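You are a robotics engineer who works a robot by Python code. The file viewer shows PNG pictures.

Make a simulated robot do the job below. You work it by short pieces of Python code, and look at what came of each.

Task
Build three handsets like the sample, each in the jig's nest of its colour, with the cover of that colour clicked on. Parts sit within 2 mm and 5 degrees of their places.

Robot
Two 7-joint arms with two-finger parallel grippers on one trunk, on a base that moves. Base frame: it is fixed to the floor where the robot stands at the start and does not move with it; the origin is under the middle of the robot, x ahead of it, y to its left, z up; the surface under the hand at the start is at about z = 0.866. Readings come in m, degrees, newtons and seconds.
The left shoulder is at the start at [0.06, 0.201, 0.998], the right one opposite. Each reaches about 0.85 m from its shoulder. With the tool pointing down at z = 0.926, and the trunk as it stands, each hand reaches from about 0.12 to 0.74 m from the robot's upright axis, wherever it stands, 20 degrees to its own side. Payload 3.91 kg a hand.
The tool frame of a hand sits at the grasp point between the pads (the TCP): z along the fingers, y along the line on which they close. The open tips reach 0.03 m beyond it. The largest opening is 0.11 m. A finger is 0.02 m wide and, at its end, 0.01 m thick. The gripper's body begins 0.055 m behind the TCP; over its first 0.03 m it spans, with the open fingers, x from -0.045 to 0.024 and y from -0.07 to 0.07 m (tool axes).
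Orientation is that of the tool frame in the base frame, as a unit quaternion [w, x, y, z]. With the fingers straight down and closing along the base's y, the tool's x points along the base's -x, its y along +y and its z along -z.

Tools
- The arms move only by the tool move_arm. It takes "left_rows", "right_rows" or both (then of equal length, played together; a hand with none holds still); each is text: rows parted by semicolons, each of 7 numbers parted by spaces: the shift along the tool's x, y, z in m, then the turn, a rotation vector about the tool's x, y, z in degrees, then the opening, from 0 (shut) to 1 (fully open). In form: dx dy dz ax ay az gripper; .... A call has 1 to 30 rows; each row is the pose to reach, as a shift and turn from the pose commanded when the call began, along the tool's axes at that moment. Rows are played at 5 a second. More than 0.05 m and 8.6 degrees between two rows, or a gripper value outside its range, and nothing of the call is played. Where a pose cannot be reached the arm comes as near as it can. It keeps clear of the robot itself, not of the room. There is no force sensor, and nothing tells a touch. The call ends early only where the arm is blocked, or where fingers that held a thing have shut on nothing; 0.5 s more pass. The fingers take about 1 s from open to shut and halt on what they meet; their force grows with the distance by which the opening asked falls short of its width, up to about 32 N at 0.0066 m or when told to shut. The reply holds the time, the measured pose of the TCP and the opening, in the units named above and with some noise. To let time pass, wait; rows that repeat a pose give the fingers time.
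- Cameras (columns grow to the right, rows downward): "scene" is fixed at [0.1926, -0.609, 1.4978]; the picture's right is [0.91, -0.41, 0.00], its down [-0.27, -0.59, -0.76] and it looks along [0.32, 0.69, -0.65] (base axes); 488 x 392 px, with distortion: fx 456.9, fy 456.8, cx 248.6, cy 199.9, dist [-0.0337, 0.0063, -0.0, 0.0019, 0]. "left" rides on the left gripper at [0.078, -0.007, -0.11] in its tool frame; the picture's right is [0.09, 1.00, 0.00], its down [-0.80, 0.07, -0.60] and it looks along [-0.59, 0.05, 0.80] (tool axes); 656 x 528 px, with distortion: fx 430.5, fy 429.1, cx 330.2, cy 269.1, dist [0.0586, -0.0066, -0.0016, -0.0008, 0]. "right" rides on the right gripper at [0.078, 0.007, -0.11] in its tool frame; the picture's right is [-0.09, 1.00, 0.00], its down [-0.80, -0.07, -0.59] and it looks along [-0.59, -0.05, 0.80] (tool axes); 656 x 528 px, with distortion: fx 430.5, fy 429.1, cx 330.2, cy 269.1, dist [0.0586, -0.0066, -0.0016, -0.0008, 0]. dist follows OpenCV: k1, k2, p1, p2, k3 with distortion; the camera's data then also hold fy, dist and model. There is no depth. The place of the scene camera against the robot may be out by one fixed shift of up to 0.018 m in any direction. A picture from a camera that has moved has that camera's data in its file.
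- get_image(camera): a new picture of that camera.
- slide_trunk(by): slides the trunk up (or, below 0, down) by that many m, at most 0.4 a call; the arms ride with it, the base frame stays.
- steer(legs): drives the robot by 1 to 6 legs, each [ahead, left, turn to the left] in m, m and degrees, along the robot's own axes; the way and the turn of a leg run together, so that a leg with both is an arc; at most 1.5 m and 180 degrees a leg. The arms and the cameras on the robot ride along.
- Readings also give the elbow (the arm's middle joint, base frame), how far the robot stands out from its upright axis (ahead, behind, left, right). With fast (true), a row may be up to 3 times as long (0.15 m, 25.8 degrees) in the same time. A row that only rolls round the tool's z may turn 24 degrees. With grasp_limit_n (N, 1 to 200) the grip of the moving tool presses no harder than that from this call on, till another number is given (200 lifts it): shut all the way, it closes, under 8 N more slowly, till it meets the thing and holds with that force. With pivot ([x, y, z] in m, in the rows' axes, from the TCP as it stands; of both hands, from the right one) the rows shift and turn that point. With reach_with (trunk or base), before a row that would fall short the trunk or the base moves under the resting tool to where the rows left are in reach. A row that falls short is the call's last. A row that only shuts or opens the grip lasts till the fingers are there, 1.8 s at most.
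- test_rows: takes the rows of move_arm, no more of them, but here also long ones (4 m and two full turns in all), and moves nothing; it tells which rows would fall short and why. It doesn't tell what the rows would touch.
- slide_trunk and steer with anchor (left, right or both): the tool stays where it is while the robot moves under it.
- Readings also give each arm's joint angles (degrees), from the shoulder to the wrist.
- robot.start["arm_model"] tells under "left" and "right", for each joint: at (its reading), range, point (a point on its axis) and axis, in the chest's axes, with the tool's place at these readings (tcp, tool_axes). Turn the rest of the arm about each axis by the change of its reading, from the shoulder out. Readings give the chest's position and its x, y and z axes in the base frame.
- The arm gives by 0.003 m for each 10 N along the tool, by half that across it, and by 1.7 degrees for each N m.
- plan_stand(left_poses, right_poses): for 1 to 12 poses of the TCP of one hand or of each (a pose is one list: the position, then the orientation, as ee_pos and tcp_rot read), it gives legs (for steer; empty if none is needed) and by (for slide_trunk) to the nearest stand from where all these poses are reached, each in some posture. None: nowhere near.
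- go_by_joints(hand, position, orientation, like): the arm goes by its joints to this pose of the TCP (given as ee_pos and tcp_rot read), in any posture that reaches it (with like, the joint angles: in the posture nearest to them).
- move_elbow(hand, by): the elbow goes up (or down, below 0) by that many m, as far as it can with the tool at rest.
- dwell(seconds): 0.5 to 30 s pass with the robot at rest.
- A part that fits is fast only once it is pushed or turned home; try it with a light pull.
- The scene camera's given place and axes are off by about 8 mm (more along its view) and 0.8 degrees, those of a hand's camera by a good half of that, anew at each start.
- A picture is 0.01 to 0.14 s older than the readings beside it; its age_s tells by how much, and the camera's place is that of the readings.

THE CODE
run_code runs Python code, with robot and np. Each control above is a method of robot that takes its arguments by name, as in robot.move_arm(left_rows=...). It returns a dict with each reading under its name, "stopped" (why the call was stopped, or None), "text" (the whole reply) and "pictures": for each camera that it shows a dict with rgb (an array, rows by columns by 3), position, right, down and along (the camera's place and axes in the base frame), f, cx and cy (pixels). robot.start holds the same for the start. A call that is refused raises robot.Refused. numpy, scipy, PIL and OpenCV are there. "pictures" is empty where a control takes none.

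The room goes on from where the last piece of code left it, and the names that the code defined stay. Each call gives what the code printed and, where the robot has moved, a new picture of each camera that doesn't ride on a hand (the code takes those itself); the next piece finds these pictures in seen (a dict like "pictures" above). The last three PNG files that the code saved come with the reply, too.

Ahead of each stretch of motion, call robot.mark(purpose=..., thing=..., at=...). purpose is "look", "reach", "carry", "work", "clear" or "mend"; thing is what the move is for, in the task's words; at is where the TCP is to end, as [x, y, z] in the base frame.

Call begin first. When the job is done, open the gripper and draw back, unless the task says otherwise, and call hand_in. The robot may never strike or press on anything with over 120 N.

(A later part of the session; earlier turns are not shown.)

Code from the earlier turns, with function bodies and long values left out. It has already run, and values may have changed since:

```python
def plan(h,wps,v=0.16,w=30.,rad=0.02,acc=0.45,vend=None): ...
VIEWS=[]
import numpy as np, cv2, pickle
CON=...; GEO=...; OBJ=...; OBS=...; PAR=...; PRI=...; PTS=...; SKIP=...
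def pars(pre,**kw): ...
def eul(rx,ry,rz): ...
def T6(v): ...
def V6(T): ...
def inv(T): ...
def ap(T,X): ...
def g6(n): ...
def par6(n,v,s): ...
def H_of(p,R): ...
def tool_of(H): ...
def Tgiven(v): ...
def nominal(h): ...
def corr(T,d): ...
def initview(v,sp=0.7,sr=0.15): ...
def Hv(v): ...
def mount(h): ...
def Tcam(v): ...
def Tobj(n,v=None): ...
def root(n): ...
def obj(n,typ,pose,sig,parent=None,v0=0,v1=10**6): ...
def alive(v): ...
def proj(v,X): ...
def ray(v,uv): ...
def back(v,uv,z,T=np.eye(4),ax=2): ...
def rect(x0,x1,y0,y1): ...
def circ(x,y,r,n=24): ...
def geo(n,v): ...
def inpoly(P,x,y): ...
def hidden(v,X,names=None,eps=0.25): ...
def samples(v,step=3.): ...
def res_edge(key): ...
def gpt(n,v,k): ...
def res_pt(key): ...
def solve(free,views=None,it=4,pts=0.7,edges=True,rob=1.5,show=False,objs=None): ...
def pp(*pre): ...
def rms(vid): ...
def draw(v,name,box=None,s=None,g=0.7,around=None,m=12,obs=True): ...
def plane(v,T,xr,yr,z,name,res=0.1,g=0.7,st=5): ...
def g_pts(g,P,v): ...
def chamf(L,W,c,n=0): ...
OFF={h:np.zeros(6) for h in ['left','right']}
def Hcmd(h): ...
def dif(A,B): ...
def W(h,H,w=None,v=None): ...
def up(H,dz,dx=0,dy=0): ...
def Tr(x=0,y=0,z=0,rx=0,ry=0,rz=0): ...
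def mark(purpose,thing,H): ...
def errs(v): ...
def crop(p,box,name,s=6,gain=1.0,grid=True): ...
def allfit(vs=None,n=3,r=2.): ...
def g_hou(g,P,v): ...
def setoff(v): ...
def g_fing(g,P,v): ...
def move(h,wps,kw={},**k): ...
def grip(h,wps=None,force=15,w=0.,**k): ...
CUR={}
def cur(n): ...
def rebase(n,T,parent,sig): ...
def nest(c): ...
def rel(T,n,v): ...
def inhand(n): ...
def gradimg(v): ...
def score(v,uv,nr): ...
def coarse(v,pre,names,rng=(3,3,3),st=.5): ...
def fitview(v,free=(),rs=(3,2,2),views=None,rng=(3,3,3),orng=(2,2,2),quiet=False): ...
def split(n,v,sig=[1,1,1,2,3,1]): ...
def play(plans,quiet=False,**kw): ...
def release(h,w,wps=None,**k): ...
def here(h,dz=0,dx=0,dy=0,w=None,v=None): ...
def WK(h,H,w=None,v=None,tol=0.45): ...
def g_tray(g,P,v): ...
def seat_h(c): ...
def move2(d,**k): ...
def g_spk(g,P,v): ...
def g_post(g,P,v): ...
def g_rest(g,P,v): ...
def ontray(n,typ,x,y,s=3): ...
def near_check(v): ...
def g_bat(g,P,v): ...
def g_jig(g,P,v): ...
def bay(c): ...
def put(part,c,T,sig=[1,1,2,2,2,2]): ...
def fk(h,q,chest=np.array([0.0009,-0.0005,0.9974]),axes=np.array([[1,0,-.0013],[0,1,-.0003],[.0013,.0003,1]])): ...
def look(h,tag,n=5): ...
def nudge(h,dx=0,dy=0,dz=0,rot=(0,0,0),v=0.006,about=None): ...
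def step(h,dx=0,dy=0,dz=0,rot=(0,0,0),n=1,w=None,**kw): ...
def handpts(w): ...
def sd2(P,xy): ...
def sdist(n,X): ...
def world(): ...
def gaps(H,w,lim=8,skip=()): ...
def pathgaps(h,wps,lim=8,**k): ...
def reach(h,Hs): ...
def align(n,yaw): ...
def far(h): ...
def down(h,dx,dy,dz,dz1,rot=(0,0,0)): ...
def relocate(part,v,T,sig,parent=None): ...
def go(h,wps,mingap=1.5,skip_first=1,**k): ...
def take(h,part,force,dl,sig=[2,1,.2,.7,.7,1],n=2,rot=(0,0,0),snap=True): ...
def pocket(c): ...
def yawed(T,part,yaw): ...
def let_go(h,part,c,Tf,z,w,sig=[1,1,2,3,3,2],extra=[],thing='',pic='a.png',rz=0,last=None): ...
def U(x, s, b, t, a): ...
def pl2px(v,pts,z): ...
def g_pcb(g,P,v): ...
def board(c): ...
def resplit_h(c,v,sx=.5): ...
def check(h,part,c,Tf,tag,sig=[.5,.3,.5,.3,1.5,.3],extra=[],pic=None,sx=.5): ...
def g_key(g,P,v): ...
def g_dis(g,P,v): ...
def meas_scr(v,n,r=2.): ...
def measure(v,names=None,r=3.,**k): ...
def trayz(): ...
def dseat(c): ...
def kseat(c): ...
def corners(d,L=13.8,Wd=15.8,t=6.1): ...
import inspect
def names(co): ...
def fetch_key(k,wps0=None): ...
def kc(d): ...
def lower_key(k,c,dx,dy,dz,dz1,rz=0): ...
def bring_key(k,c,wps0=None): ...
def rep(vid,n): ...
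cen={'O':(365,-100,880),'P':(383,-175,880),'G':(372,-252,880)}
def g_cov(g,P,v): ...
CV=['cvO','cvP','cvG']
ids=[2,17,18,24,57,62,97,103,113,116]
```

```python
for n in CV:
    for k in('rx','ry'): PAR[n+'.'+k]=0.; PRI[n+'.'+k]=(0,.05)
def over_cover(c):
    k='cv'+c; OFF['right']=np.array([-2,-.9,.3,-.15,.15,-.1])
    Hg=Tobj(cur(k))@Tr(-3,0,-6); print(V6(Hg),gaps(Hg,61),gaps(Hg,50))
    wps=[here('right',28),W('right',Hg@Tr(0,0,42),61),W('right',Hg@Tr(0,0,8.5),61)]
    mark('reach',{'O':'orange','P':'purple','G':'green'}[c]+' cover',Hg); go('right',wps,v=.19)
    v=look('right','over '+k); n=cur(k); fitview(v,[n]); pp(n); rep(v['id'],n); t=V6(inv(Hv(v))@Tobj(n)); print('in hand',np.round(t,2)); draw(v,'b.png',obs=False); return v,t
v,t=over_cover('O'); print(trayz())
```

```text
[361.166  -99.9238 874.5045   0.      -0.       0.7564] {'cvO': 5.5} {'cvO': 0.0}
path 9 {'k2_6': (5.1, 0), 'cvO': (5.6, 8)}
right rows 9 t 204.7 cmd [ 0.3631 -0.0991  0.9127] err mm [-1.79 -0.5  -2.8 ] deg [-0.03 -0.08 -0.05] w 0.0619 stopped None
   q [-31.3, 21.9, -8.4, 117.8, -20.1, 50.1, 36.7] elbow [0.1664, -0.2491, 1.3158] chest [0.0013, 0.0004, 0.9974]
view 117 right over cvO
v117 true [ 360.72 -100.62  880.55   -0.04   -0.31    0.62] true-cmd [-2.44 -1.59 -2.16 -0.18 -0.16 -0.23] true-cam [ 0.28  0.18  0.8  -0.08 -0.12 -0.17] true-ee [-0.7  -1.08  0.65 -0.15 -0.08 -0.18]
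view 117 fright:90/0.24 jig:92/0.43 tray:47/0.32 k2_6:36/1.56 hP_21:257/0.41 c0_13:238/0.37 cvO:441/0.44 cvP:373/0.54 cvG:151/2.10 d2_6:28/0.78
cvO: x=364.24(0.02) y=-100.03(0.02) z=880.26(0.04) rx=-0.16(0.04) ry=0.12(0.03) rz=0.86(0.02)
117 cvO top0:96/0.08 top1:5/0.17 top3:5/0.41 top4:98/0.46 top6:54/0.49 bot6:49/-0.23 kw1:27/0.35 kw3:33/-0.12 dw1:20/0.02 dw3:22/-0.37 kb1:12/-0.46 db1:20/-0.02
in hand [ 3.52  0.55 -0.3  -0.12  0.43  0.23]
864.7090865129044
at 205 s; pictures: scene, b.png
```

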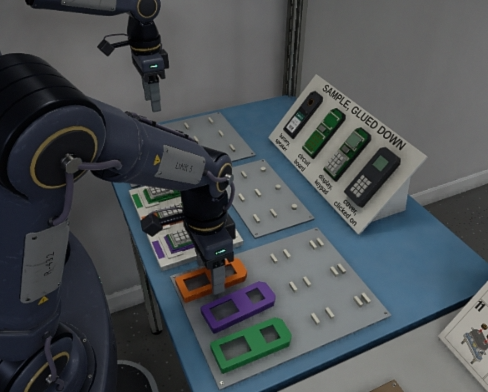

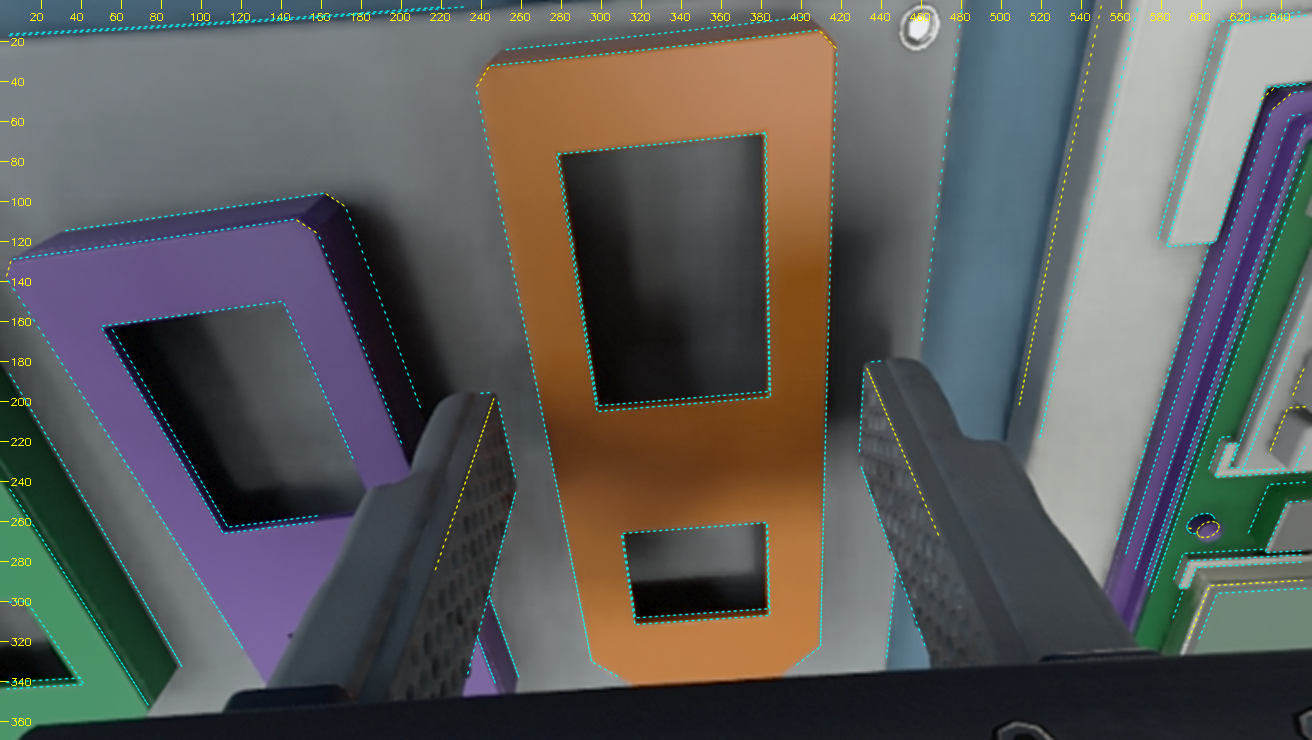

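```python
PAR['cov.n']=2.0
ids=[2,17,18,24,57,62,97,103,113,116,117]
for r in(3,2):
    for i in ids: measure(VIEWS[i],CV,r=r)
    solve(CV+['cov']+['v%d'%i for i in ids])
pp('cov',*CV); rms(117); rep(117,'cvO'); rep(117,'cvP'); errs(v)
t=V6(inv(Hv(v))@Tobj('cvO')); print('in hand',np.round(t,2))
assert abs(t[1])<1.5 and abs(t[2])<2
v=take('right','cvO',200,[.3,t[1]*.7,t[2]-6.5],sig=[1,.5,.5,.5,1,.5],rot=(0,.2,.2)); rep(v['id'],cur('cvO')); draw(v,'a.png',obs=False)
```

```text
cov: L=61.86(0.02) W=24.87(0.02) c=8.87(0.04) n=2.50(1.00) k0=-50.10(0.03) k1=-8.02(0.04) kb=15.19(0.02) d0=18.98(0.03) d1=43.08(0.04) db=14.10(0.02) t=2.06(0.08) H=14.38(0.04)
cvO: x=364.44(0.03) y=-100.04(0.03) z=879.90(0.05) rx=-0.06(0.04) ry=0.02(0.04) rz=0.89(0.03)
cvP: x=384.67(0.03) y=-174.49(0.04) z=879.93(0.07) rx=0.03(0.05) ry=0.01(0.04) rz=4.73(0.04)
cvG: x=372.56(0.06) y=-249.99(0.08) z=879.81(0.12) rx=0.01(0.05) ry=-0.00(0.05) rz=-0.10(0.08)
view 117 fright:90/0.24 jig:92/0.36 tray:47/0.35 k2_6:36/1.41 hP_21:257/0.39 c0_13:238/0.40 d2_6:28/0.82 cvO:437/0.23 cvP:368/0.31 cvG:149/0.16
117 cvO top0:96/-0.05 top1:5/0.05 top3:6/0.07 top4:98/-0.05 top6:54/0.28 bot6:46/-0.56 kw1:27/0.10 kw3:32/-0.05 dw1:20/-0.09 dw3:22/-0.19 kb1:11/-0.64 db1:20/-0.02
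117 cvP top0:64/0.14 top4:39/0.40 top6:45/0.36 bot4:23/0.17 bot6:41/-0.29 kw0:38/-0.00 kw1:15/-0.09 kw2:27/-0.08 kw3:28/-0.00 kb0:37/0.27 kb1:11/-0.24
v117 true [ 360.92 -100.57  880.24    0.1    -0.22    0.7 ] true-cmd [-2.24 -1.55 -2.46 -0.05 -0.07 -0.16] true-cam [ 0.49  0.23  0.49  0.06 -0.03 -0.1 ] true-ee [-0.5  -1.03  0.34 -0.01  0.01 -0.1 ]
in hand [ 3.52  0.49 -0.36 -0.16  0.24  0.19]
right rows 3 t 206.6 cmd [ 0.3635 -0.0987  0.9058] err mm [-1.21 -2.55 -1.95] deg [-0.04  0.29 -0.02] w 0.0491 stopped None
   q [-30.7, 22.9, -8.3, 117.8, -19.9, 49.4, 36.1] elbow [0.172, -0.2465, 1.3128] chest [0.0013, 0.0004, 0.9974]
view 118 right held cvO
expected in hand [ 3.39  0.    5.87 -0.2  -0.29 -0.  ]
v118 true [ 361.03 -100.87  874.05    0.15    0.31    0.94] true-cmd [-2.46 -2.2  -1.8  -0.01  0.26 -0.11] true-cam [-0.58  0.13 -0.65  0.09  0.02 -0.22] true-ee [-1.09  0.37  0.15  0.03 -0.03 -0.09]
view 118 fright:57/0.44 jig:96/0.34 tray:38/0.92 k2_6:28/0.79 hP_21:300/0.39 c0_13:228/0.44 cvP:390/0.25 cvG:126/0.14 cvO_1:435/0.29 d2_6:19/0.61
cvO_1: x=2.71(0.03) y=0.02(0.03) z=5.88(0.08) rx=-0.18(0.27) ry=-0.26(0.09) rz=0.39(0.04)
118 cvO_1 top0:92/-0.01 top4:94/-0.03 top6:56/0.29 bot6:49/-0.64 kw1:28/0.04 kw3:34/-0.10 dw1:21/-0.08 dw3:23/-0.11 kb1:17/-0.51 db1:21/-0.03
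at 207 s; pictures: scene, a.png
```

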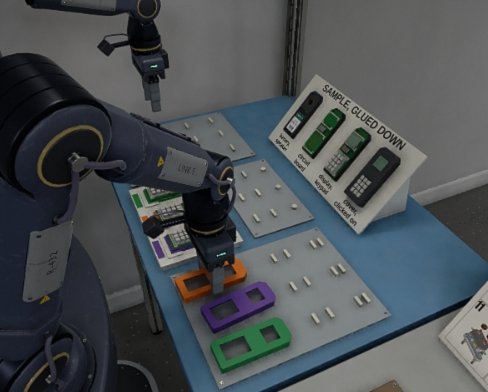

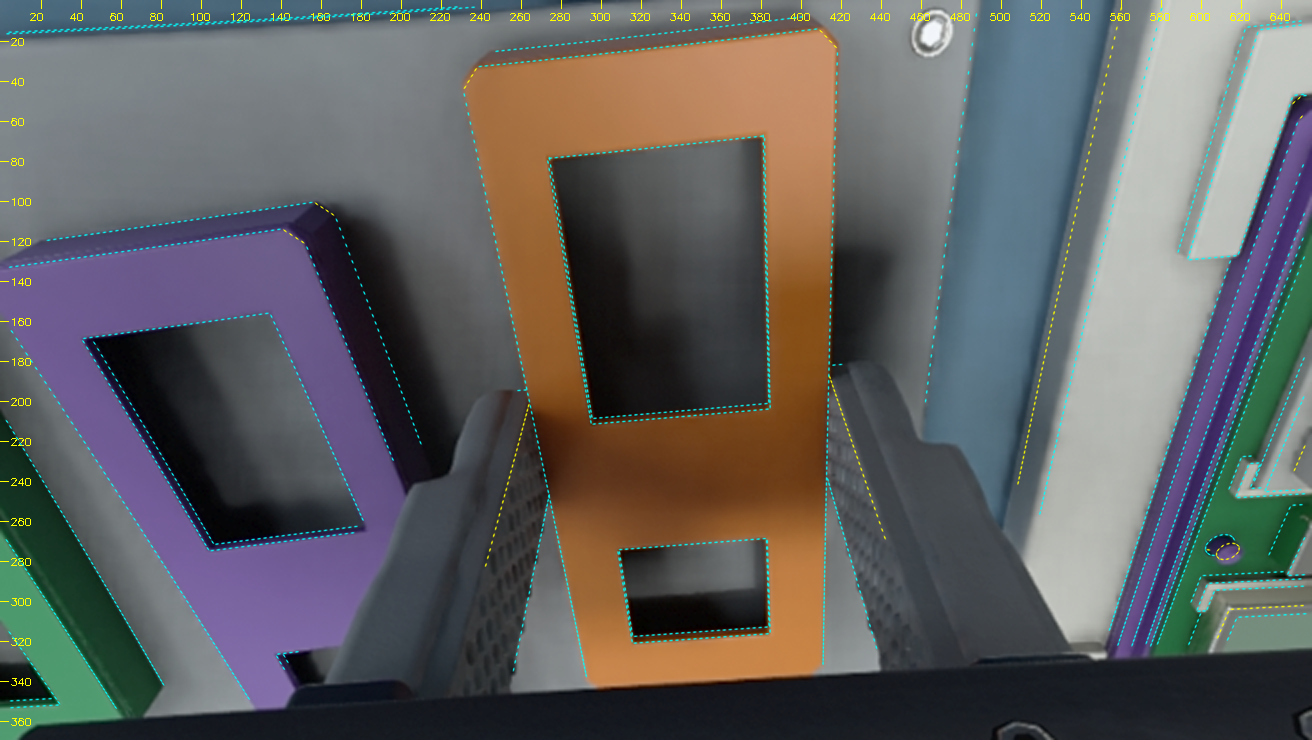

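```python
NM={'O':'orange','P':'purple','G':'green'}
def hseat(c): return Tobj(cur('h'+c))
def cvc(d): return corners(d,61.9,24.9,15.1)
def carrygap(k,wps,**kw):
    pl=plan('right',wps,**kw); B=np.array([[x,y,-15.1] for x in np.linspace(-62,62,21) for y in(-25,25)]+[[x,y,-15.1] for x in(-62,62) for y in np.linspace(-25,25,9)]); o=[]
    for p,R,w in pl:
        H=corr(H_of(p,R),OFF['right']); X=ap(H@inhand(k),B); g={n:float(sdist(n,X).min()) for n in world()}; m=min(g,key=g.get); o.append((m,round(g[m],1)))
    return o
def cover_check(c,tag,sig=[.4,.3,.3,.3,.7,.3],pic='a.png',sx=.3):
    v,d=check('right','cv'+c,c,hseat,tag,sig=sig,extra=[],sx=sx); C=cvc(d); rep(v['id'],cur('cv'+c))
    if pic: draw(v,pic,box=(190,0,470,360),obs=False)
    return v,d,C
def bring_cover(c):
    k='cv'+c; OFF['right']=np.array([-1.8,-1.0,0,-.1,.1,-.2])
    Ht=hseat(c)@Tr(0,0,20)@inv(inhand(k)); print(V6(Ht),gaps(Ht,50),gaps(up(Ht,-9),61))
    wps=[here('right',48),W('right',up(Ht,32)),W('right',Ht)]; g=carrygap(k,wps); print(g); assert min(a[1] for a in g[2:])>1.5
    mark('carry',NM[c]+' cover',Ht); go('right',wps,skip_first=2)
    return cover_check(c,k+' over')
v,d,C=bring_cover('O')
print([ (n,np.round([PAR[n+'.'+q] for q in('x','y','rz')],2).tolist()) for n in OBJ if n.startswith('hO_') and OBJ[n]['parent']=='jig'])
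```

```text
[375.76    89.6213 896.0278   0.1742   0.2127  -0.6277] {} {}
[('tray', 10.3), ('tray', 32.1), ('tray', 49.0), ('jig', 41.4), ('k2_6', 21.7), ('k2_6', 21.5), ('k2_6', 22.2), ('k1_9', 23.5), ('k1_9', 23.9), ('k1_9', 16.4), ('c1_16', 8.0), ('c1_16', 4.4)]
path 12 {'k1_9': (-0.0, 11), 'c1_16': (4.9, 11)}
Traceback (most recent call last):
  File "code128", line 19, in <module>
    v,d,C=bring_cover('O')
          ~~~~~~~~~~~^^^^^
  File "code128", line 17, in bring_cover
    mark('carry',NM[c]+' cover',Ht); go('right',wps,skip_first=2)
                                     ~~^^^^^^^^^^^^^^^^^^^^^^^^^^
  File "code54", line 5, in go
    assert not bad,bad
           ^^^^^^^
AssertionError: {'k1_9': (-0.0, 11)}
at 207 s; pictures: none, as the robot has not moved
```

```python
def bring_cover(c):
    k='cv'+c; OFF['right']=np.array([-1.8,-1.0,0,-.1,.1,-.2])
    Ht=hseat(c)@Tr(0,0,20)@inv(inhand(k)); print(V6(Ht),gaps(Ht,50),gaps(up(Ht,-9),61))
    wps=[here('right',45),W('right',up(Ht,28)),W('right',Ht)]; g=carrygap(k,wps); print(g); assert min(a[1] for a in g[2:])>1.5
    for p,R,w in plan('right',wps)[1:]: assert min(list(gaps(corr(H_of(p,R),OFF['right']),49).values())+[9])>2
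    mark('carry',NM[c]+' cover',Ht); move('right',wps)
    return cover_check(c,k+' over')
v,d,C=bring_cover('O')
print([ (n,np.round([PAR[n+'.'+q] for q in('x','y','rz')],2).tolist()) for n in OBJ if n.startswith('hO_') and OBJ[n]['parent']=='jig'])
```

```text
[375.76    89.6213 896.0278   0.1742   0.2127  -0.6277] {} {}
[('tray', 10.0), ('tray', 31.0), ('tray', 46.4), ('jig', 37.9), ('k2_6', 18.2), ('k2_6', 18.0), ('k2_6', 18.6), ('k1_9', 19.7), ('k1_9', 20.0), ('k1_9', 15.7), ('c1_16', 7.9), ('c1_16', 4.4)]
right rows 12 t 209.4 cmd [0.3776 0.0905 0.926 ] err mm [-1.62 -1.38 -0.23] deg [0.07 0.12 0.2 ] w 0.0491 stopped None
   q [-46.4, 42.4, -1.7, 93.2, -14.5, 59.4, 54.5] elbow [0.219, -0.1336, 1.2866] chest [0.0014, 0.001, 0.9974]
view 119 right cvO over
v119 true [374.95  89.38 895.95   0.36   0.23  -0.57] true-cmd [-2.61 -1.24 -0.08  0.08  0.11 -0.14] true-cam [-0.12 -0.32  0.48 -0.15  0.03 -0.17] true-ee [-0.93  0.1   0.15  0.01 -0.   -0.34]
view 119 fright:48/0.42 jig:295/0.81 tray:66/0.36 hG_20:141/1.16 c2_12:205/0.34 k0_7:394/0.24 c1_16:12/0.42 k1_9:196/0.32 k2_6:348/0.58 hP_21:94/1.08 c0_13:192/0.45 cvO_2:343/0.21 d1_5:58/0.24 d0_6:31/0.30 d2_6:38/0.95
cvO_2: x=2.59(0.04) y=0.07(0.03) z=6.06(0.08) rx=-0.18(0.22) ry=-0.24(0.10) rz=0.34(0.04)
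hO_24: x=0.51(0.30) y=-0.43(0.50) z=8.12(0.03) rx=0.00(0.05) ry=0.00(0.05) rz=-0.17(0.40)
119 hO_24 none
==> part in target frame [-0.92 -0.21 20.1   0.19  0.03  0.  ]  tips over housing 14.06
bottom centre [-0.93   -0.1586  5.0017] corner heights FL FR NL NR [5.05 4.89 5.11 4.95]
119 cvO_2 top0:84/-0.02 top4:87/-0.04 top6:55/-0.13 bot6:1/-0.45 kw1:22/0.19 kw3:8/0.58 dw1:21/-0.00 dw3:21/0.04 kb1:27/-0.54 db1:17/-0.08
[('hO_5', [0.48, -0.34, 0.06]), ('hO_6', [0.5, -0.28, 0.06]), ('hO_7', [0.23, -0.18, 0.09]), ('hO_8', [0.45, -0.41, -0.04]), ('hO_9', [0.45, -0.37, -0.01]), ('hO_10', [0.46, -0.43, -0.17]), ('hO_11', [0.49, -0.36, -0.09]), ('hO_12', [0.58, -0.44, -0.0]), ('hO_13', [0.79, -0.38, -0.14]), ('hO_14', [0.82, -0.38, -0.12]), ('hO_15', [0.8, -0.4, -0.07]), ('hO_16', [0.82, -0.4, -0.16]), ('hO_17', [0.86, -0.4, -0.19]), ('hO_18', [0.48, -0.45, -0.35]), ('hO_19', [0.49, -0.48, -0.35]), ('hO_20', [0.49, -0.52, -0.32]), ('hO_21', [0.5, -0.5, -0.28]), ('hO_22', [0.48, -0.5, -0.29]), ('hO_23', [0.51, -0.43, -0.17]), ('hO_24', [0.51, -0.43, -0.17])]
at 209 s; pictures: scene, a.png
```

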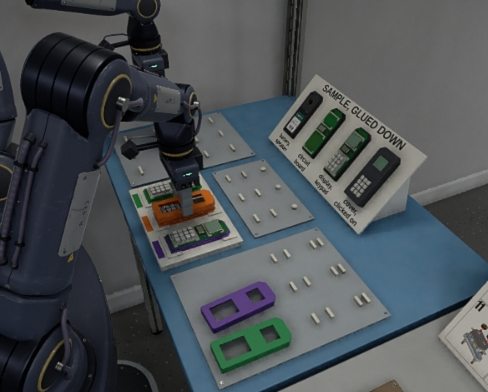

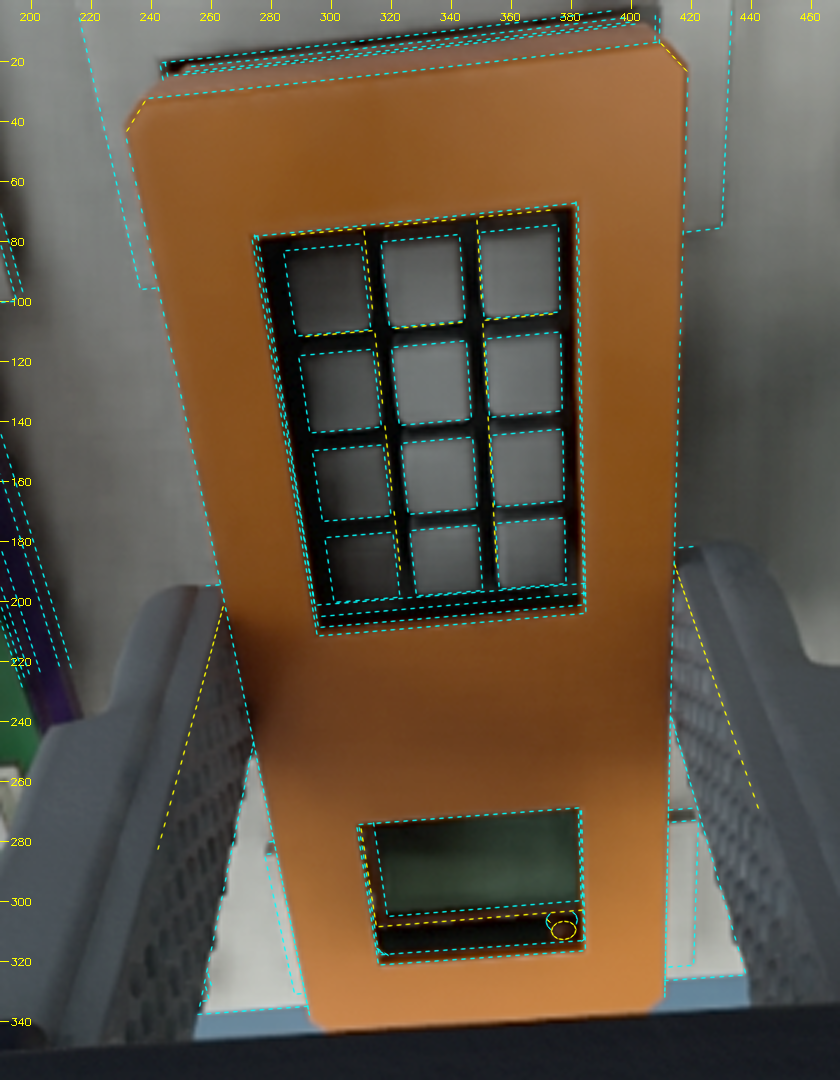

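```python
def seth(c,x,y,rz):
    n=cur('h'+c)
    for k,a in(('x',x),('y',y),('rz',rz)): PAR[n+'.'+k]=a; PRI[n+'.'+k]=(a,.15)
seth('O',.7,-.42,-.15)
down('right',.95,.15,-4.0,-1.0)
v,d,C=cover_check('O','cvO lower')
```

```text
right rows 2 t 210.2 cmd [0.3786 0.0906 0.922 ] err mm [-2.37 -0.73 -1.13] deg [0.07 0.23 0.2 ] w 0.0491 stopped None
   q [-46.2, 42.9, -1.7, 93.2, -14.6, 58.9, 54.4] elbow [0.2178, -0.1301, 1.2893] chest [0.0015, 0.001, 0.9974]
view 120 right cvO lower
v120 true [376.18  89.53 891.7    0.35   0.31  -0.55] true-cmd [-2.33 -1.24 -0.33  0.07  0.19 -0.12] true-cam [ 0.15 -0.5   0.7  -0.07  0.05 -0.2 ] true-ee [ 0.15 -0.55  0.8   0.   -0.04 -0.32]
view 120 fright:51/0.44 jig:322/1.15 tray:53/0.32 hG_20:143/1.13 c2_12:220/0.37 k0_7:397/0.27 k1_9:230/0.34 k2_6:362/0.60 hP_21:85/1.17 c0_13:200/0.53 cvO_3:386/0.21 d1_5:61/0.31 d0_6:34/1.08 d2_6:41/0.81
cvO_3: x=2.55(0.03) y=0.08(0.03) z=6.13(0.07) rx=-0.17(0.22) ry=-0.19(0.09) rz=0.36(0.04)
hO_25: x=0.70(0.30) y=-0.42(0.50) z=8.12(0.03) rx=0.00(0.05) ry=0.00(0.05) rz=-0.15(0.40)
120 hO_25 none
==> part in target frame [ 0.07 -0.04 15.92  0.18  0.16  0.02]  tips over housing 9.81
bottom centre [0.0323 0.0046 0.8189] corner heights FL FR NL NR [0.72 0.57 1.07 0.91]
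120 cvO_3 top0:86/0.01 top4:89/0.04 top6:55/-0.06 bot6:50/-0.11 kw1:24/0.10 kw3:22/0.68 dw1:21/-0.04 dw3:22/0.02 db1:17/-0.14
at 210 s; pictures: scene, a.png
```

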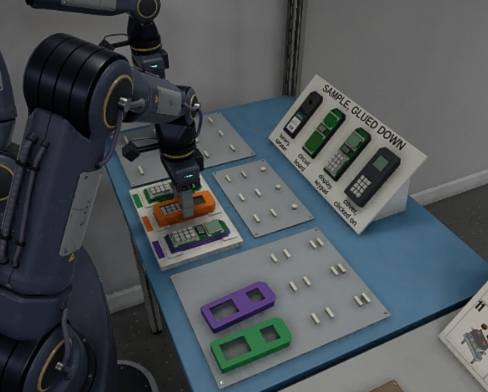

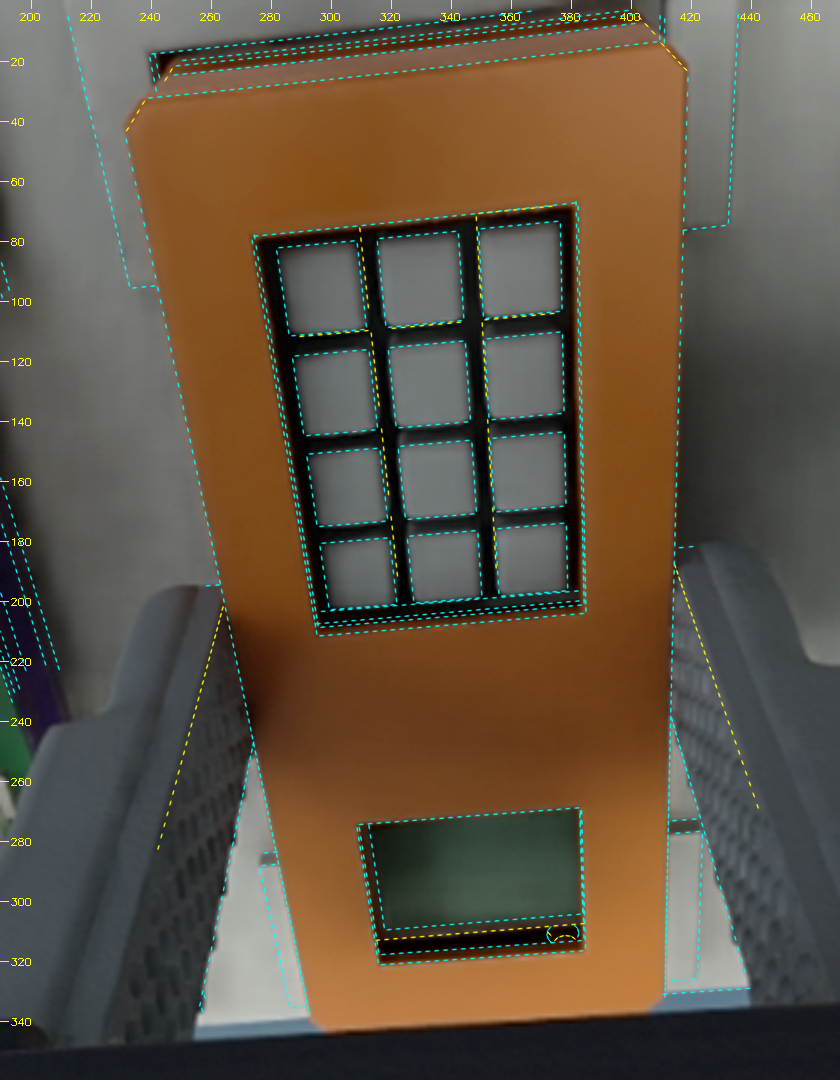

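```python
mark('work','orange cover',up(Hcmd('right'),-5))
step('right',-.1,0,-5.5,n=2)
v,d,C=cover_check('O','cvO on')
```

```text
right rows 2 t 210.8 cmd [0.3785 0.0906 0.9165] err mm [-2.97  0.37  0.57] deg [0.07 0.12 0.2 ] w 0.0491 stopped None
   q [-46.2, 43.2, -1.8, 93.5, -14.7, 58.3, 54.6] elbow [0.2208, -0.1283, 1.2867] chest [0.0013, 0.0009, 0.9975]
view 121 right cvO on
v121 true [375.7   89.97 888.23   0.35   0.32  -0.53] true-cmd [-2.71 -0.8   1.7   0.08  0.2  -0.11] true-cam [-0.65 -0.95  1.01 -0.04  0.07 -0.21] true-ee [ 0.32 -1.21  1.13  0.01  0.09 -0.3 ]
view 121 fright:56/0.45 jig:340/0.97 tray:43/0.43 hG_20:140/1.03 c2_12:266/0.48 k0_7:396/0.28 k1_9:226/0.31 k2_6:383/0.64 hP_21:90/1.27 c0_13:207/0.49 cvO_4:327/0.24 d1_5:59/0.23 d0_6:22/1.31 d2_6:42/1.16
cvO_4: x=2.66(0.04) y=0.08(0.03) z=6.09(0.09) rx=-0.17(0.22) ry=-0.10(0.10) rz=0.34(0.04)
hO_26: x=0.70(0.30) y=-0.42(0.50) z=8.12(0.03) rx=0.00(0.05) ry=0.00(0.05) rz=-0.15(0.40)
121 hO_26 none
==> part in target frame [-0.29  0.39 12.41  0.19  0.26  0.03]  tips over housing 6.34
bottom centre [-0.3631  0.4403 -2.6886] corner heights FL FR NL NR [-2.89 -3.05 -2.32 -2.49]
121 cvO_4 top0:89/-0.01 top4:92/-0.01 top6:56/-0.42 kw1:10/-0.15 kw3:34/0.09 dw1:21/-0.02 dw3:23/-0.16 kb1:2/-0.24
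at 211 s; pictures: scene, a.png
```

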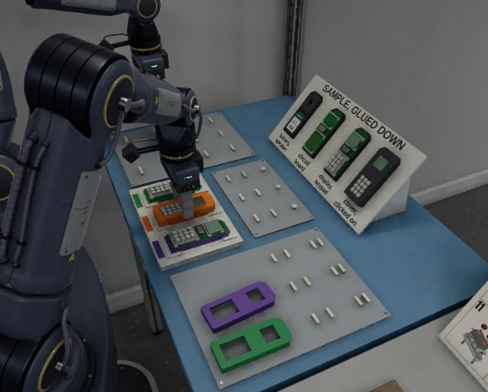

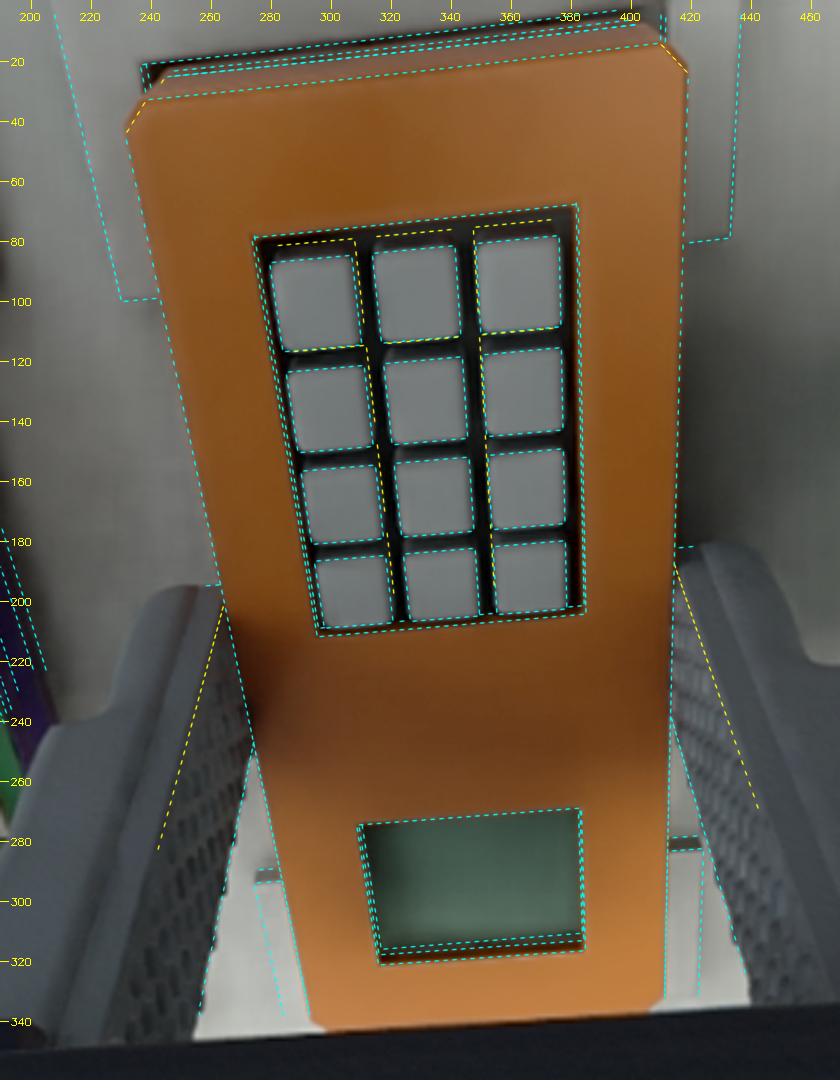

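```python
mark('work','orange cover',up(Hcmd('right'),-8))
step('right',0,0,-8.5,n=3)
v,d,C=cover_check('O','cvO pressed',sig=[.4,.3,1,.3,.7,.3])
```

```text
right rows 3 t 211.6 cmd [0.3785 0.0906 0.908 ] err mm [-2.07  0.27  9.57] deg [-0.05  0.12  0.08] w 0.0491 stopped None
   q [-46.2, 43.6, -1.9, 93.3, -14.8, 58.3, 54.6] elbow [0.2206, -0.125, 1.2848] chest [0.0017, 0.0011, 0.998]
view 122 right cvO pressed
v122 true [375.64  89.71 887.29   0.25   0.37  -0.48] true-cmd [-2.77 -1.06  9.26 -0.03  0.25 -0.05] true-cam [-0.33 -0.59  1.27  0.05  0.25 -0.11] true-ee [-0.64 -1.31 -0.31  0.02  0.14 -0.13]
view 122 fright:55/0.46 jig:327/0.94 tray:42/1.05 hG_20:142/0.88 c2_12:260/0.48 k0_7:388/0.35 k1_9:230/0.46 k2_6:382/0.57 hP_21:89/1.56 c0_13:216/0.47 cvO_5:316/0.22 d1_5:60/0.18 d2_6:43/0.82
cvO_5: x=2.65(0.04) y=0.07(0.03) z=6.07(0.10) rx=-0.12(0.23) ry=-0.14(0.10) rz=0.35(0.04)
hO_27: x=0.70(0.30) y=-0.42(0.50) z=8.12(0.03) rx=0.00(0.05) ry=0.00(0.05) rz=-0.15(0.40)
122 hO_27 none
==> part in target frame [-0.35  0.13 11.44  0.13  0.27  0.09]  tips over housing 5.40
bottom centre [-0.4217  0.1631 -3.6552] corner heights FL FR NL NR [-3.89 -4.   -3.31 -3.42]
122 cvO_5 top0:89/-0.00 top4:89/-0.01 top6:56/-0.32 kw1:2/-0.44 kw3:34/0.07 dw1:21/0.00 dw3:23/-0.10 kb1:2/-0.33
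at 212 s; pictures: scene, a.png
```

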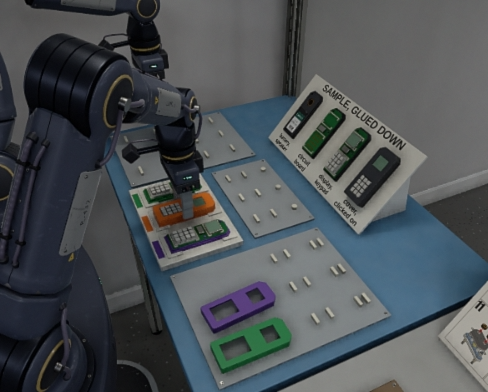

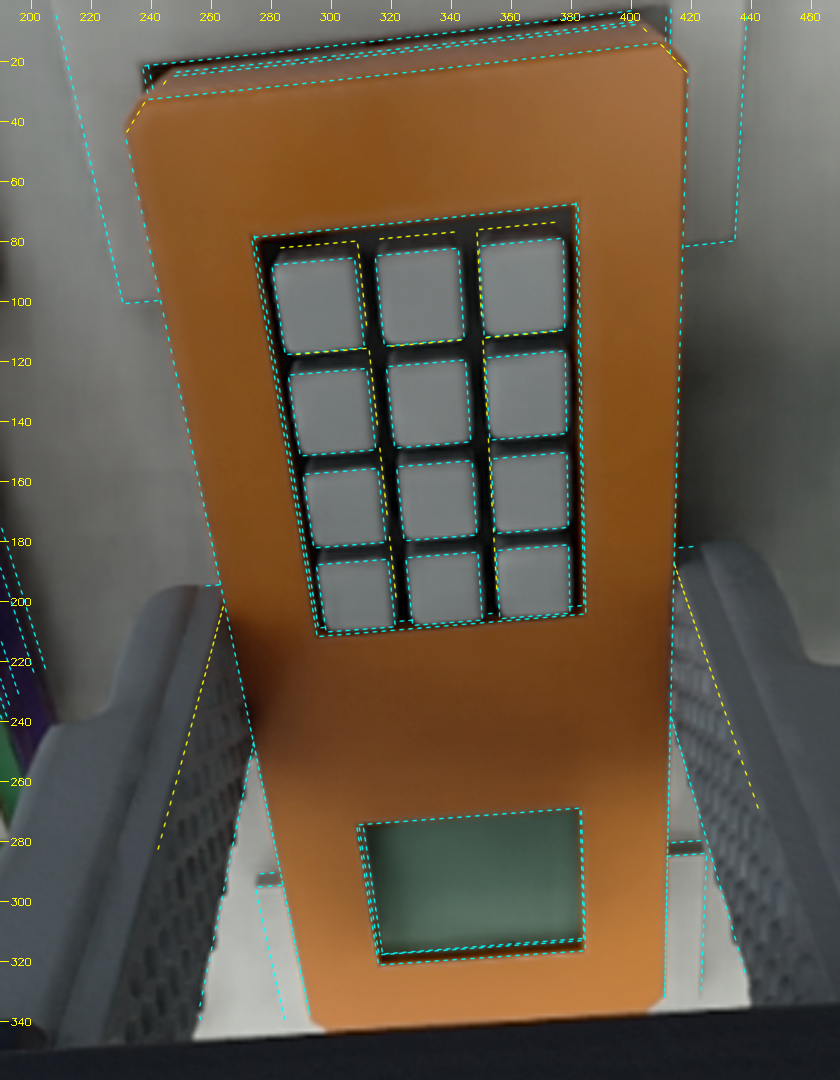

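```python
KP={'G':'k0','O':'k1','P':'k2'}
def keyshift(va,vb):
    """how the keys moved in the picture between two views of the same grip (affine), and the cover's window"""
    a,b=[cv2.GaussianBlur(cv2.cvtColor(q['rgb'].astype(np.float32),cv2.COLOR_RGB2GRAY),(0,0),.8) for q in(va,vb)]
    m=np.zeros(a.shape,np.uint8); n=[n for n in alive(va) if OBJ[n]['type']=='cov' and root(n) is not None][0]
    cv2.fillPoly(m,[proj(va,ap(Tobj(n,va),np.array([[-47,-12,1],[-11,-12,1],[-11,12,1],[-47,12,1.]]))).astype(np.int32)],1)
    _,M=cv2.findTransformECC(a,b,np.eye(2,3,dtype=np.float32),cv2.MOTION_AFFINE,(3,100,1e-6),m,1)
    c=np.argwhere(m).mean(0)[::-1]; print('keys: shift px',np.round(M@np.r_[c,1]-c,2),'scale %.4f %.4f'%(M[0,0],M[1,1]))
print([ (k,round(PAR[k],2)) for k in PAR if k.startswith(OBJ['jig']['type']+'.') and k.split('.')[1] in('h','L','W','ox')])
keyshift(VIEWS[120],VIEWS[121]); keyshift(VIEWS[121],VIEWS[122]); vp=v
mark('work','orange cover',up(Hcmd('right'),11.3))
step('right',0,0,11.3,n=3)
v=look('right','cvO pulled'); keyshift(vp,v); SKIP[(v['id'],cur('k1'))]=['k','b']; fitview(v,[],quiet=False); print(np.round(rel(hseat('O'),'cvO',v),2)); draw(v,'a.png',box=(190,0,470,360),obs=False)
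```

```text
[('jigm.L', 62.49), ('jigm.W', 25.63), ('jigm.h', 3.1), ('jigm.ox', 0.04)]
keys: shift px [-1.05  5.45] scale 1.0198 1.0115
keys: shift px [1.15 0.89] scale 1.0066 1.0044
right rows 3 t 213.2 cmd [0.3785 0.0906 0.9193] err mm [-3.37 -1.23  0.17] deg [-0.05  0.12  0.08] w 0.0491 stopped None
   q [-46.3, 43.1, -1.9, 93.4, -14.7, 58.6, 54.6] elbow [0.221, -0.1283, 1.2891] chest [0.0013, 0.0007, 0.9978]
view 123 right cvO pulled
keys: shift px [-0.01 -0.06] scale 0.9999 0.9998
v123 true [375.33  89.54 889.53   0.17   0.3   -0.53] true-cmd [-3.08 -1.23  0.2  -0.1   0.18 -0.11] true-cam [ 0.5  -1.66 -0.54 -0.08  0.07 -0.29] true-ee [ 0.34  0.02  0.03 -0.05  0.07 -0.19]
view 123 fright:52/0.44 jig:344/0.95 tray:47/0.34 hG_20:141/1.05 c2_12:265/0.50 k0_7:392/0.24 k2_6:376/0.68 hP_21:94/1.22 c0_13:210/0.46 cvO_5:341/0.25 d1_5:59/0.25 d0_6:36/3.15 d2_6:41/0.83
[-0.68 -0.04 13.69  0.06  0.2   0.03]
at 213 s; pictures: scene, a.png
```

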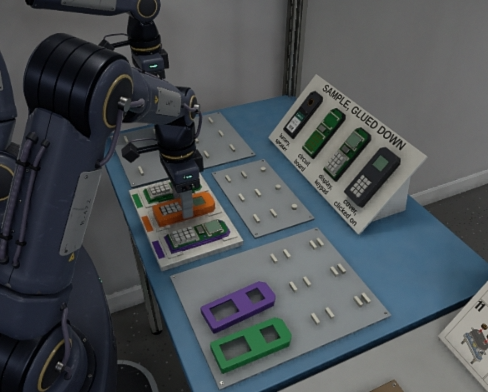

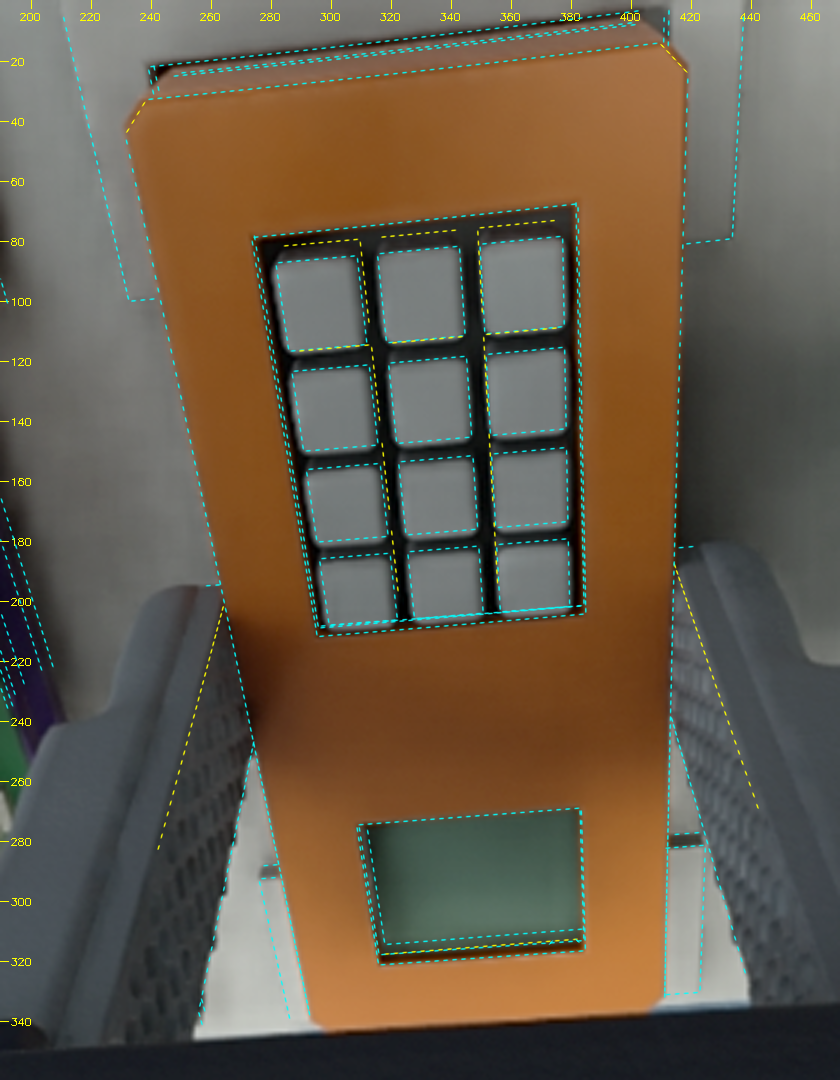

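```python
def drop_cover(c,dz):
    k='cv'+c; mark('carry',NM[c]+' handset',up(Hcmd('right'),dz)); step('right',.1,0,dz)
    mark('clear',NM[c]+' cover',Hcmd('right')); release('right',61)
    n=put(k,c,hseat(c)@Tr(-.3,0,11.4),[1,1,1,1,1,.5]); v=look('right','released '+k); kn=split(KP[c],v,[1,1,1,.3,.3,.5])
    fitview(v,[n,kn],orng=(1,1,0)); d=rel(hseat(c),k,v); print('==> cover on housing',np.round(d,2),' in nest',np.round(rel(nest(c),k,v),2),' keys in cover',np.round(V6(inv(Tobj(n))@Tobj(kn)),2)); draw(v,'a.png',box=(190,0,470,360),obs=False); return v
v=drop_cover('O',-2.9)
```

```text
right rows 1 t 213.7 cmd [0.3786 0.0906 0.9164] err mm [-2.67 -0.03 -0.03] deg [-0.05  0.12  0.08] w 0.0491 stopped None
   q [-46.3, 43.3, -1.9, 93.5, -14.7, 58.4, 54.6] elbow [0.2212, -0.1282, 1.2849] chest [0.0011, 0.0007, 0.9979]
right rows 1 t 214.4 cmd [0.3786 0.0906 0.9164] err mm [-1.57 -1.93 -0.83] deg [-0.16  0.23  0.08] w 0.0612 stopped None
   q [-46.2, 43.3, -2.0, 93.6, -14.8, 58.3, 54.5] elbow [0.2212, -0.1282, 1.2849] chest [0.0012, 0.0006, 0.9978]
view 124 right released cvO
v124 true [375.92  88.41 886.61  -0.     0.27  -0.56] true-cmd [-2.59 -2.36  0.18 -0.28  0.16 -0.13] true-cam [-0.56 -0.62  0.44 -0.07 -0.04 -0.16] true-ee [-0.9  -0.35  1.01 -0.12 -0.07 -0.22]
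view 124 fright:90/0.23 jig:318/0.86 tray:43/0.48 hG_20:132/1.28 c2_12:233/0.46 k0_7:373/0.31 k2_6:387/0.82 hP_21:85/0.73 c0_13:180/0.39 cvO_6:327/0.23 k1_10:237/0.20 d1_5:45/0.24 d0_6:20/2.28 d2_6:23/0.72
==> cover on housing [-0.28  0.05 11.55 -0.06  0.14  0.04]  in nest [ 0.38 -0.37 11.55 -0.06  0.14 -0.11]  keys in cover [-28.65  -0.02   1.6    0.04   0.08  -0.49]
at 214 s; pictures: scene, a.png
```

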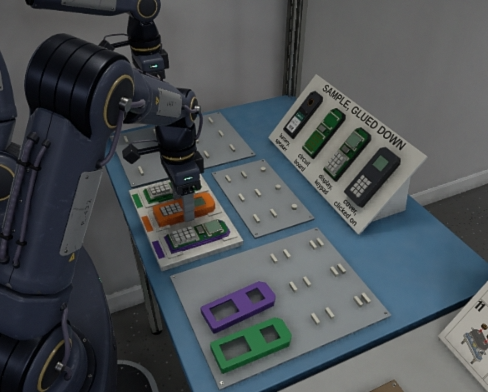

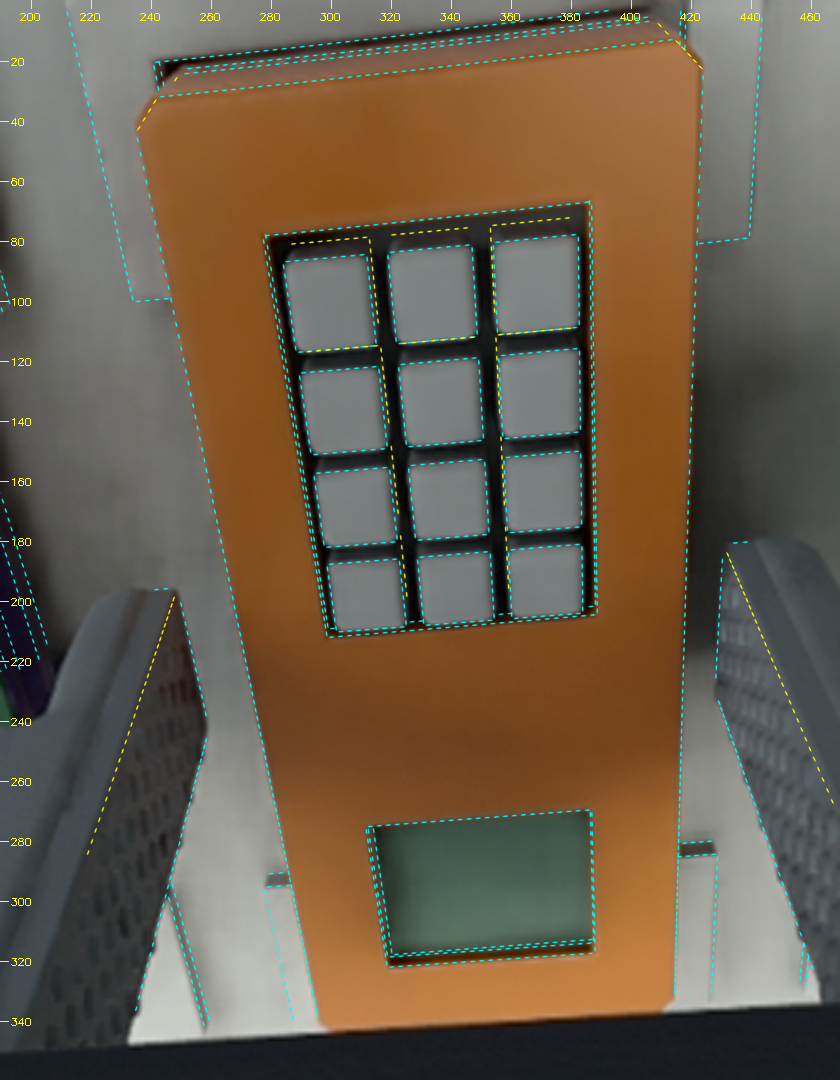

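```python
def over_cover(c):
    k='cv'+c; OFF['right']=np.array([-2.2,-1.3,-.5,-.1,.1,-.1])
    Hg=Tobj(cur(k))@Tr(-3,0,-6); print(V6(Hg),gaps(Hg,61),gaps(Hg,50))
    wps=[here('right',32),W('right',Hg@Tr(0,0,42),61),W('right',Hg@Tr(0,0,8.5),61)]
    mark('reach',NM[c]+' cover',Hg); go('right',wps,v=.19)
    v=look('right','over '+k); n=cur(k); fitview(v,[n]); pp(n); rep(v['id'],n); t=V6(inv(Hv(v))@Tobj(n)); print('in hand',np.round(t,2)); draw(v,'b.png',obs=False)
    assert len(OBS[(v['id'],n)]['e'])>300 and 1.48*np.median(np.abs(res_edge((v['id'],n))))<.6 and abs(t[1])<2.5 and abs(t[0]-3)<3 and abs(t[5])<1
    v=take('right',k,200,[(t[0]-3)*.7,t[1]*.7,t[2]-6.5],sig=[1,.5,.5,.5,1,.5],rot=(0,0,t[5]*.7)); rep(v['id'],cur(k)); draw(v,'a.png',obs=False); return v
v=over_cover('P')
for c in'PG': print([ (n,np.round([PAR[n+'.'+q] for q in('x','y','rz')],2).tolist()) for n in OBJ if n.startswith('h%s_'%c) and OBJ[n]['parent']=='jig'])
```

```text
[ 381.6828 -174.7337  873.9346    0.027     0.0125    4.732 ] {'tray': 7.8, 'cvP': 5.6} {'tray': 7.8, 'cvP': 0.1}
path 13 {'cvO_6': (5.4, 0), 'cvP': (5.7, 12)}
right rows 13 t 217.4 cmd [ 0.3838 -0.1735  0.9129] err mm [-2.84 -0.4   0.77] deg [-0.02  0.32 -0.25] w 0.0612 stopped None
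   q [-20.6, 17.9, -10.6, 116.2, -20.9, 51.9, 19.7] elbow [0.1586, -0.2774, 1.3124] chest [0.0019, 0.0005, 0.998]
view 125 right over cvP
v125 true [ 381.06 -175.1   883.79    0.15    0.29    4.46] true-cmd [-2.82 -1.66  0.86 -0.    0.38 -0.37] true-cam [-0.18 -0.06  0.26  0.01  0.03 -0.16] true-ee [ 0.18 -1.26  0.09  0.02  0.06 -0.12]
view 125 fright:95/0.25 tray:118/0.41 cvP:402/0.31 cvG:446/0.34
cvP: x=384.68(0.02) y=-174.50(0.02) z=879.92(0.03) rx=0.04(0.04) ry=0.02(0.03) rz=4.74(0.03)
125 cvP top0:95/0.08 top1:8/-0.05 top3:8/0.16 top4:97/-0.10 top6:52/1.48 bot6:48/-0.24 kw3:32/-0.98 dw1:20/-0.04 dw3:22/-0.16 db1:20/0.01
in hand [ 3.68  0.31 -3.85 -0.1  -0.27  0.28]
right rows 3 t 219.5 cmd [ 0.3842 -0.1732  0.9026] err mm [-1.94 -1.97  1.72] deg [-0.13  0.08  0.02] w 0.049 stopped None
   q [-20.4, 19.1, -10.7, 117.0, -21.5, 49.9, 19.7] elbow [0.1631, -0.2755, 1.3124] chest [0.0019, 0.0005, 0.998]
view 126 right held cvP
expected in hand [ 3.39  0.    5.6   0.16 -0.03 -0.  ]
v126 true [ 381.33 -175.05  874.33   -0.12    0.04    5.04] true-cmd [-2.96 -1.89  1.74 -0.25  0.12  0.01] true-cam [-0.98 -0.3   0.18 -0.05 -0.01 -0.13] true-ee [-0.97  0.15  0.03 -0.12  0.03 -0.01]
view 126 fright:55/0.45 tray:95/0.39 cvG:523/0.32 cvP_1:435/0.59
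cvP_1: x=3.32(0.04) y=-0.01(0.04) z=5.65(0.09) rx=0.18(0.28) ry=-0.12(0.10) rz=0.12(0.05)
126 cvP_1 top0:92/-0.23 top4:94/-0.23 top6:56/0.59 bot6:51/-1.22 kw1:28/0.05 kw3:33/-1.32 dw1:21/-0.03 dw3:23/-0.10 kb1:16/-0.71 db1:21/0.03
[('hP_4', [0.3, -79.38, -0.07]), ('hP_5', [0.48, -79.45, -0.17]), ('hP_6', [0.51, -79.46, -0.06]), ('hP_7', [0.56, -79.37, 0.02]), ('hP_8', [0.57, -79.37, 0.03]), ('hP_9', [0.58, -79.36, 0.01]), ('hP_10', [0.59, -79.41, -0.05]), ('hP_11', [0.59, -79.45, -0.1]), ('hP_12', [0.6, -79.52, -0.13]), ('hP_13', [0.76, -79.5, -0.08]), ('hP_14', [0.47, -79.56, -0.05]), ('hP_15', [0.53, -79.58, -0.09]), ('hP_16', [0.53, -79.6, -0.08]), ('hP_17', [0.54, -79.63, -0.03]), ('hP_18', [0.41, -79.54, -0.28]), ('hP_19', [0.43, -79.62, -0.29]), ('hP_20', [0.45, -79.56, -0.29]), ('hP_21', [0.44, -79.61, -0.16])]
[('hG_4', [0.43, 79.55, 0.03]), ('hG_5', [0.53, 79.45, -0.07]), ('hG_6', [0.53, 79.52, 0.03]), ('hG_7', [0.52, 79.55, 0.01]), ('hG_8', [0.56, 79.55, -0.08]), ('hG_9', [0.55, 79.55, 0.04]), ('hG_10', [0.52, 79.5, 0.02]), ('hG_11', [0.42, 79.47, -0.13]), ('hG_12', [0.39, 79.53, -0.04]), ('hG_13', [0.39, 79.51, 0.03]), ('hG_14', [0.37, 79.52, 0.08]), ('hG_15', [0.33, 79.51, 0.03]), ('hG_16', [-0.01, 79.53, 0.01]), ('hG_17', [0.25, 79.43, -0.14]), ('hG_18', [0.25, 79.44, -0.18]), ('hG_19', [0.24, 79.54, -0.18]), ('hG_20', [0.05, 79.43, 0.0])]
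at 219 s; pictures: scene, b.png, a.png
```

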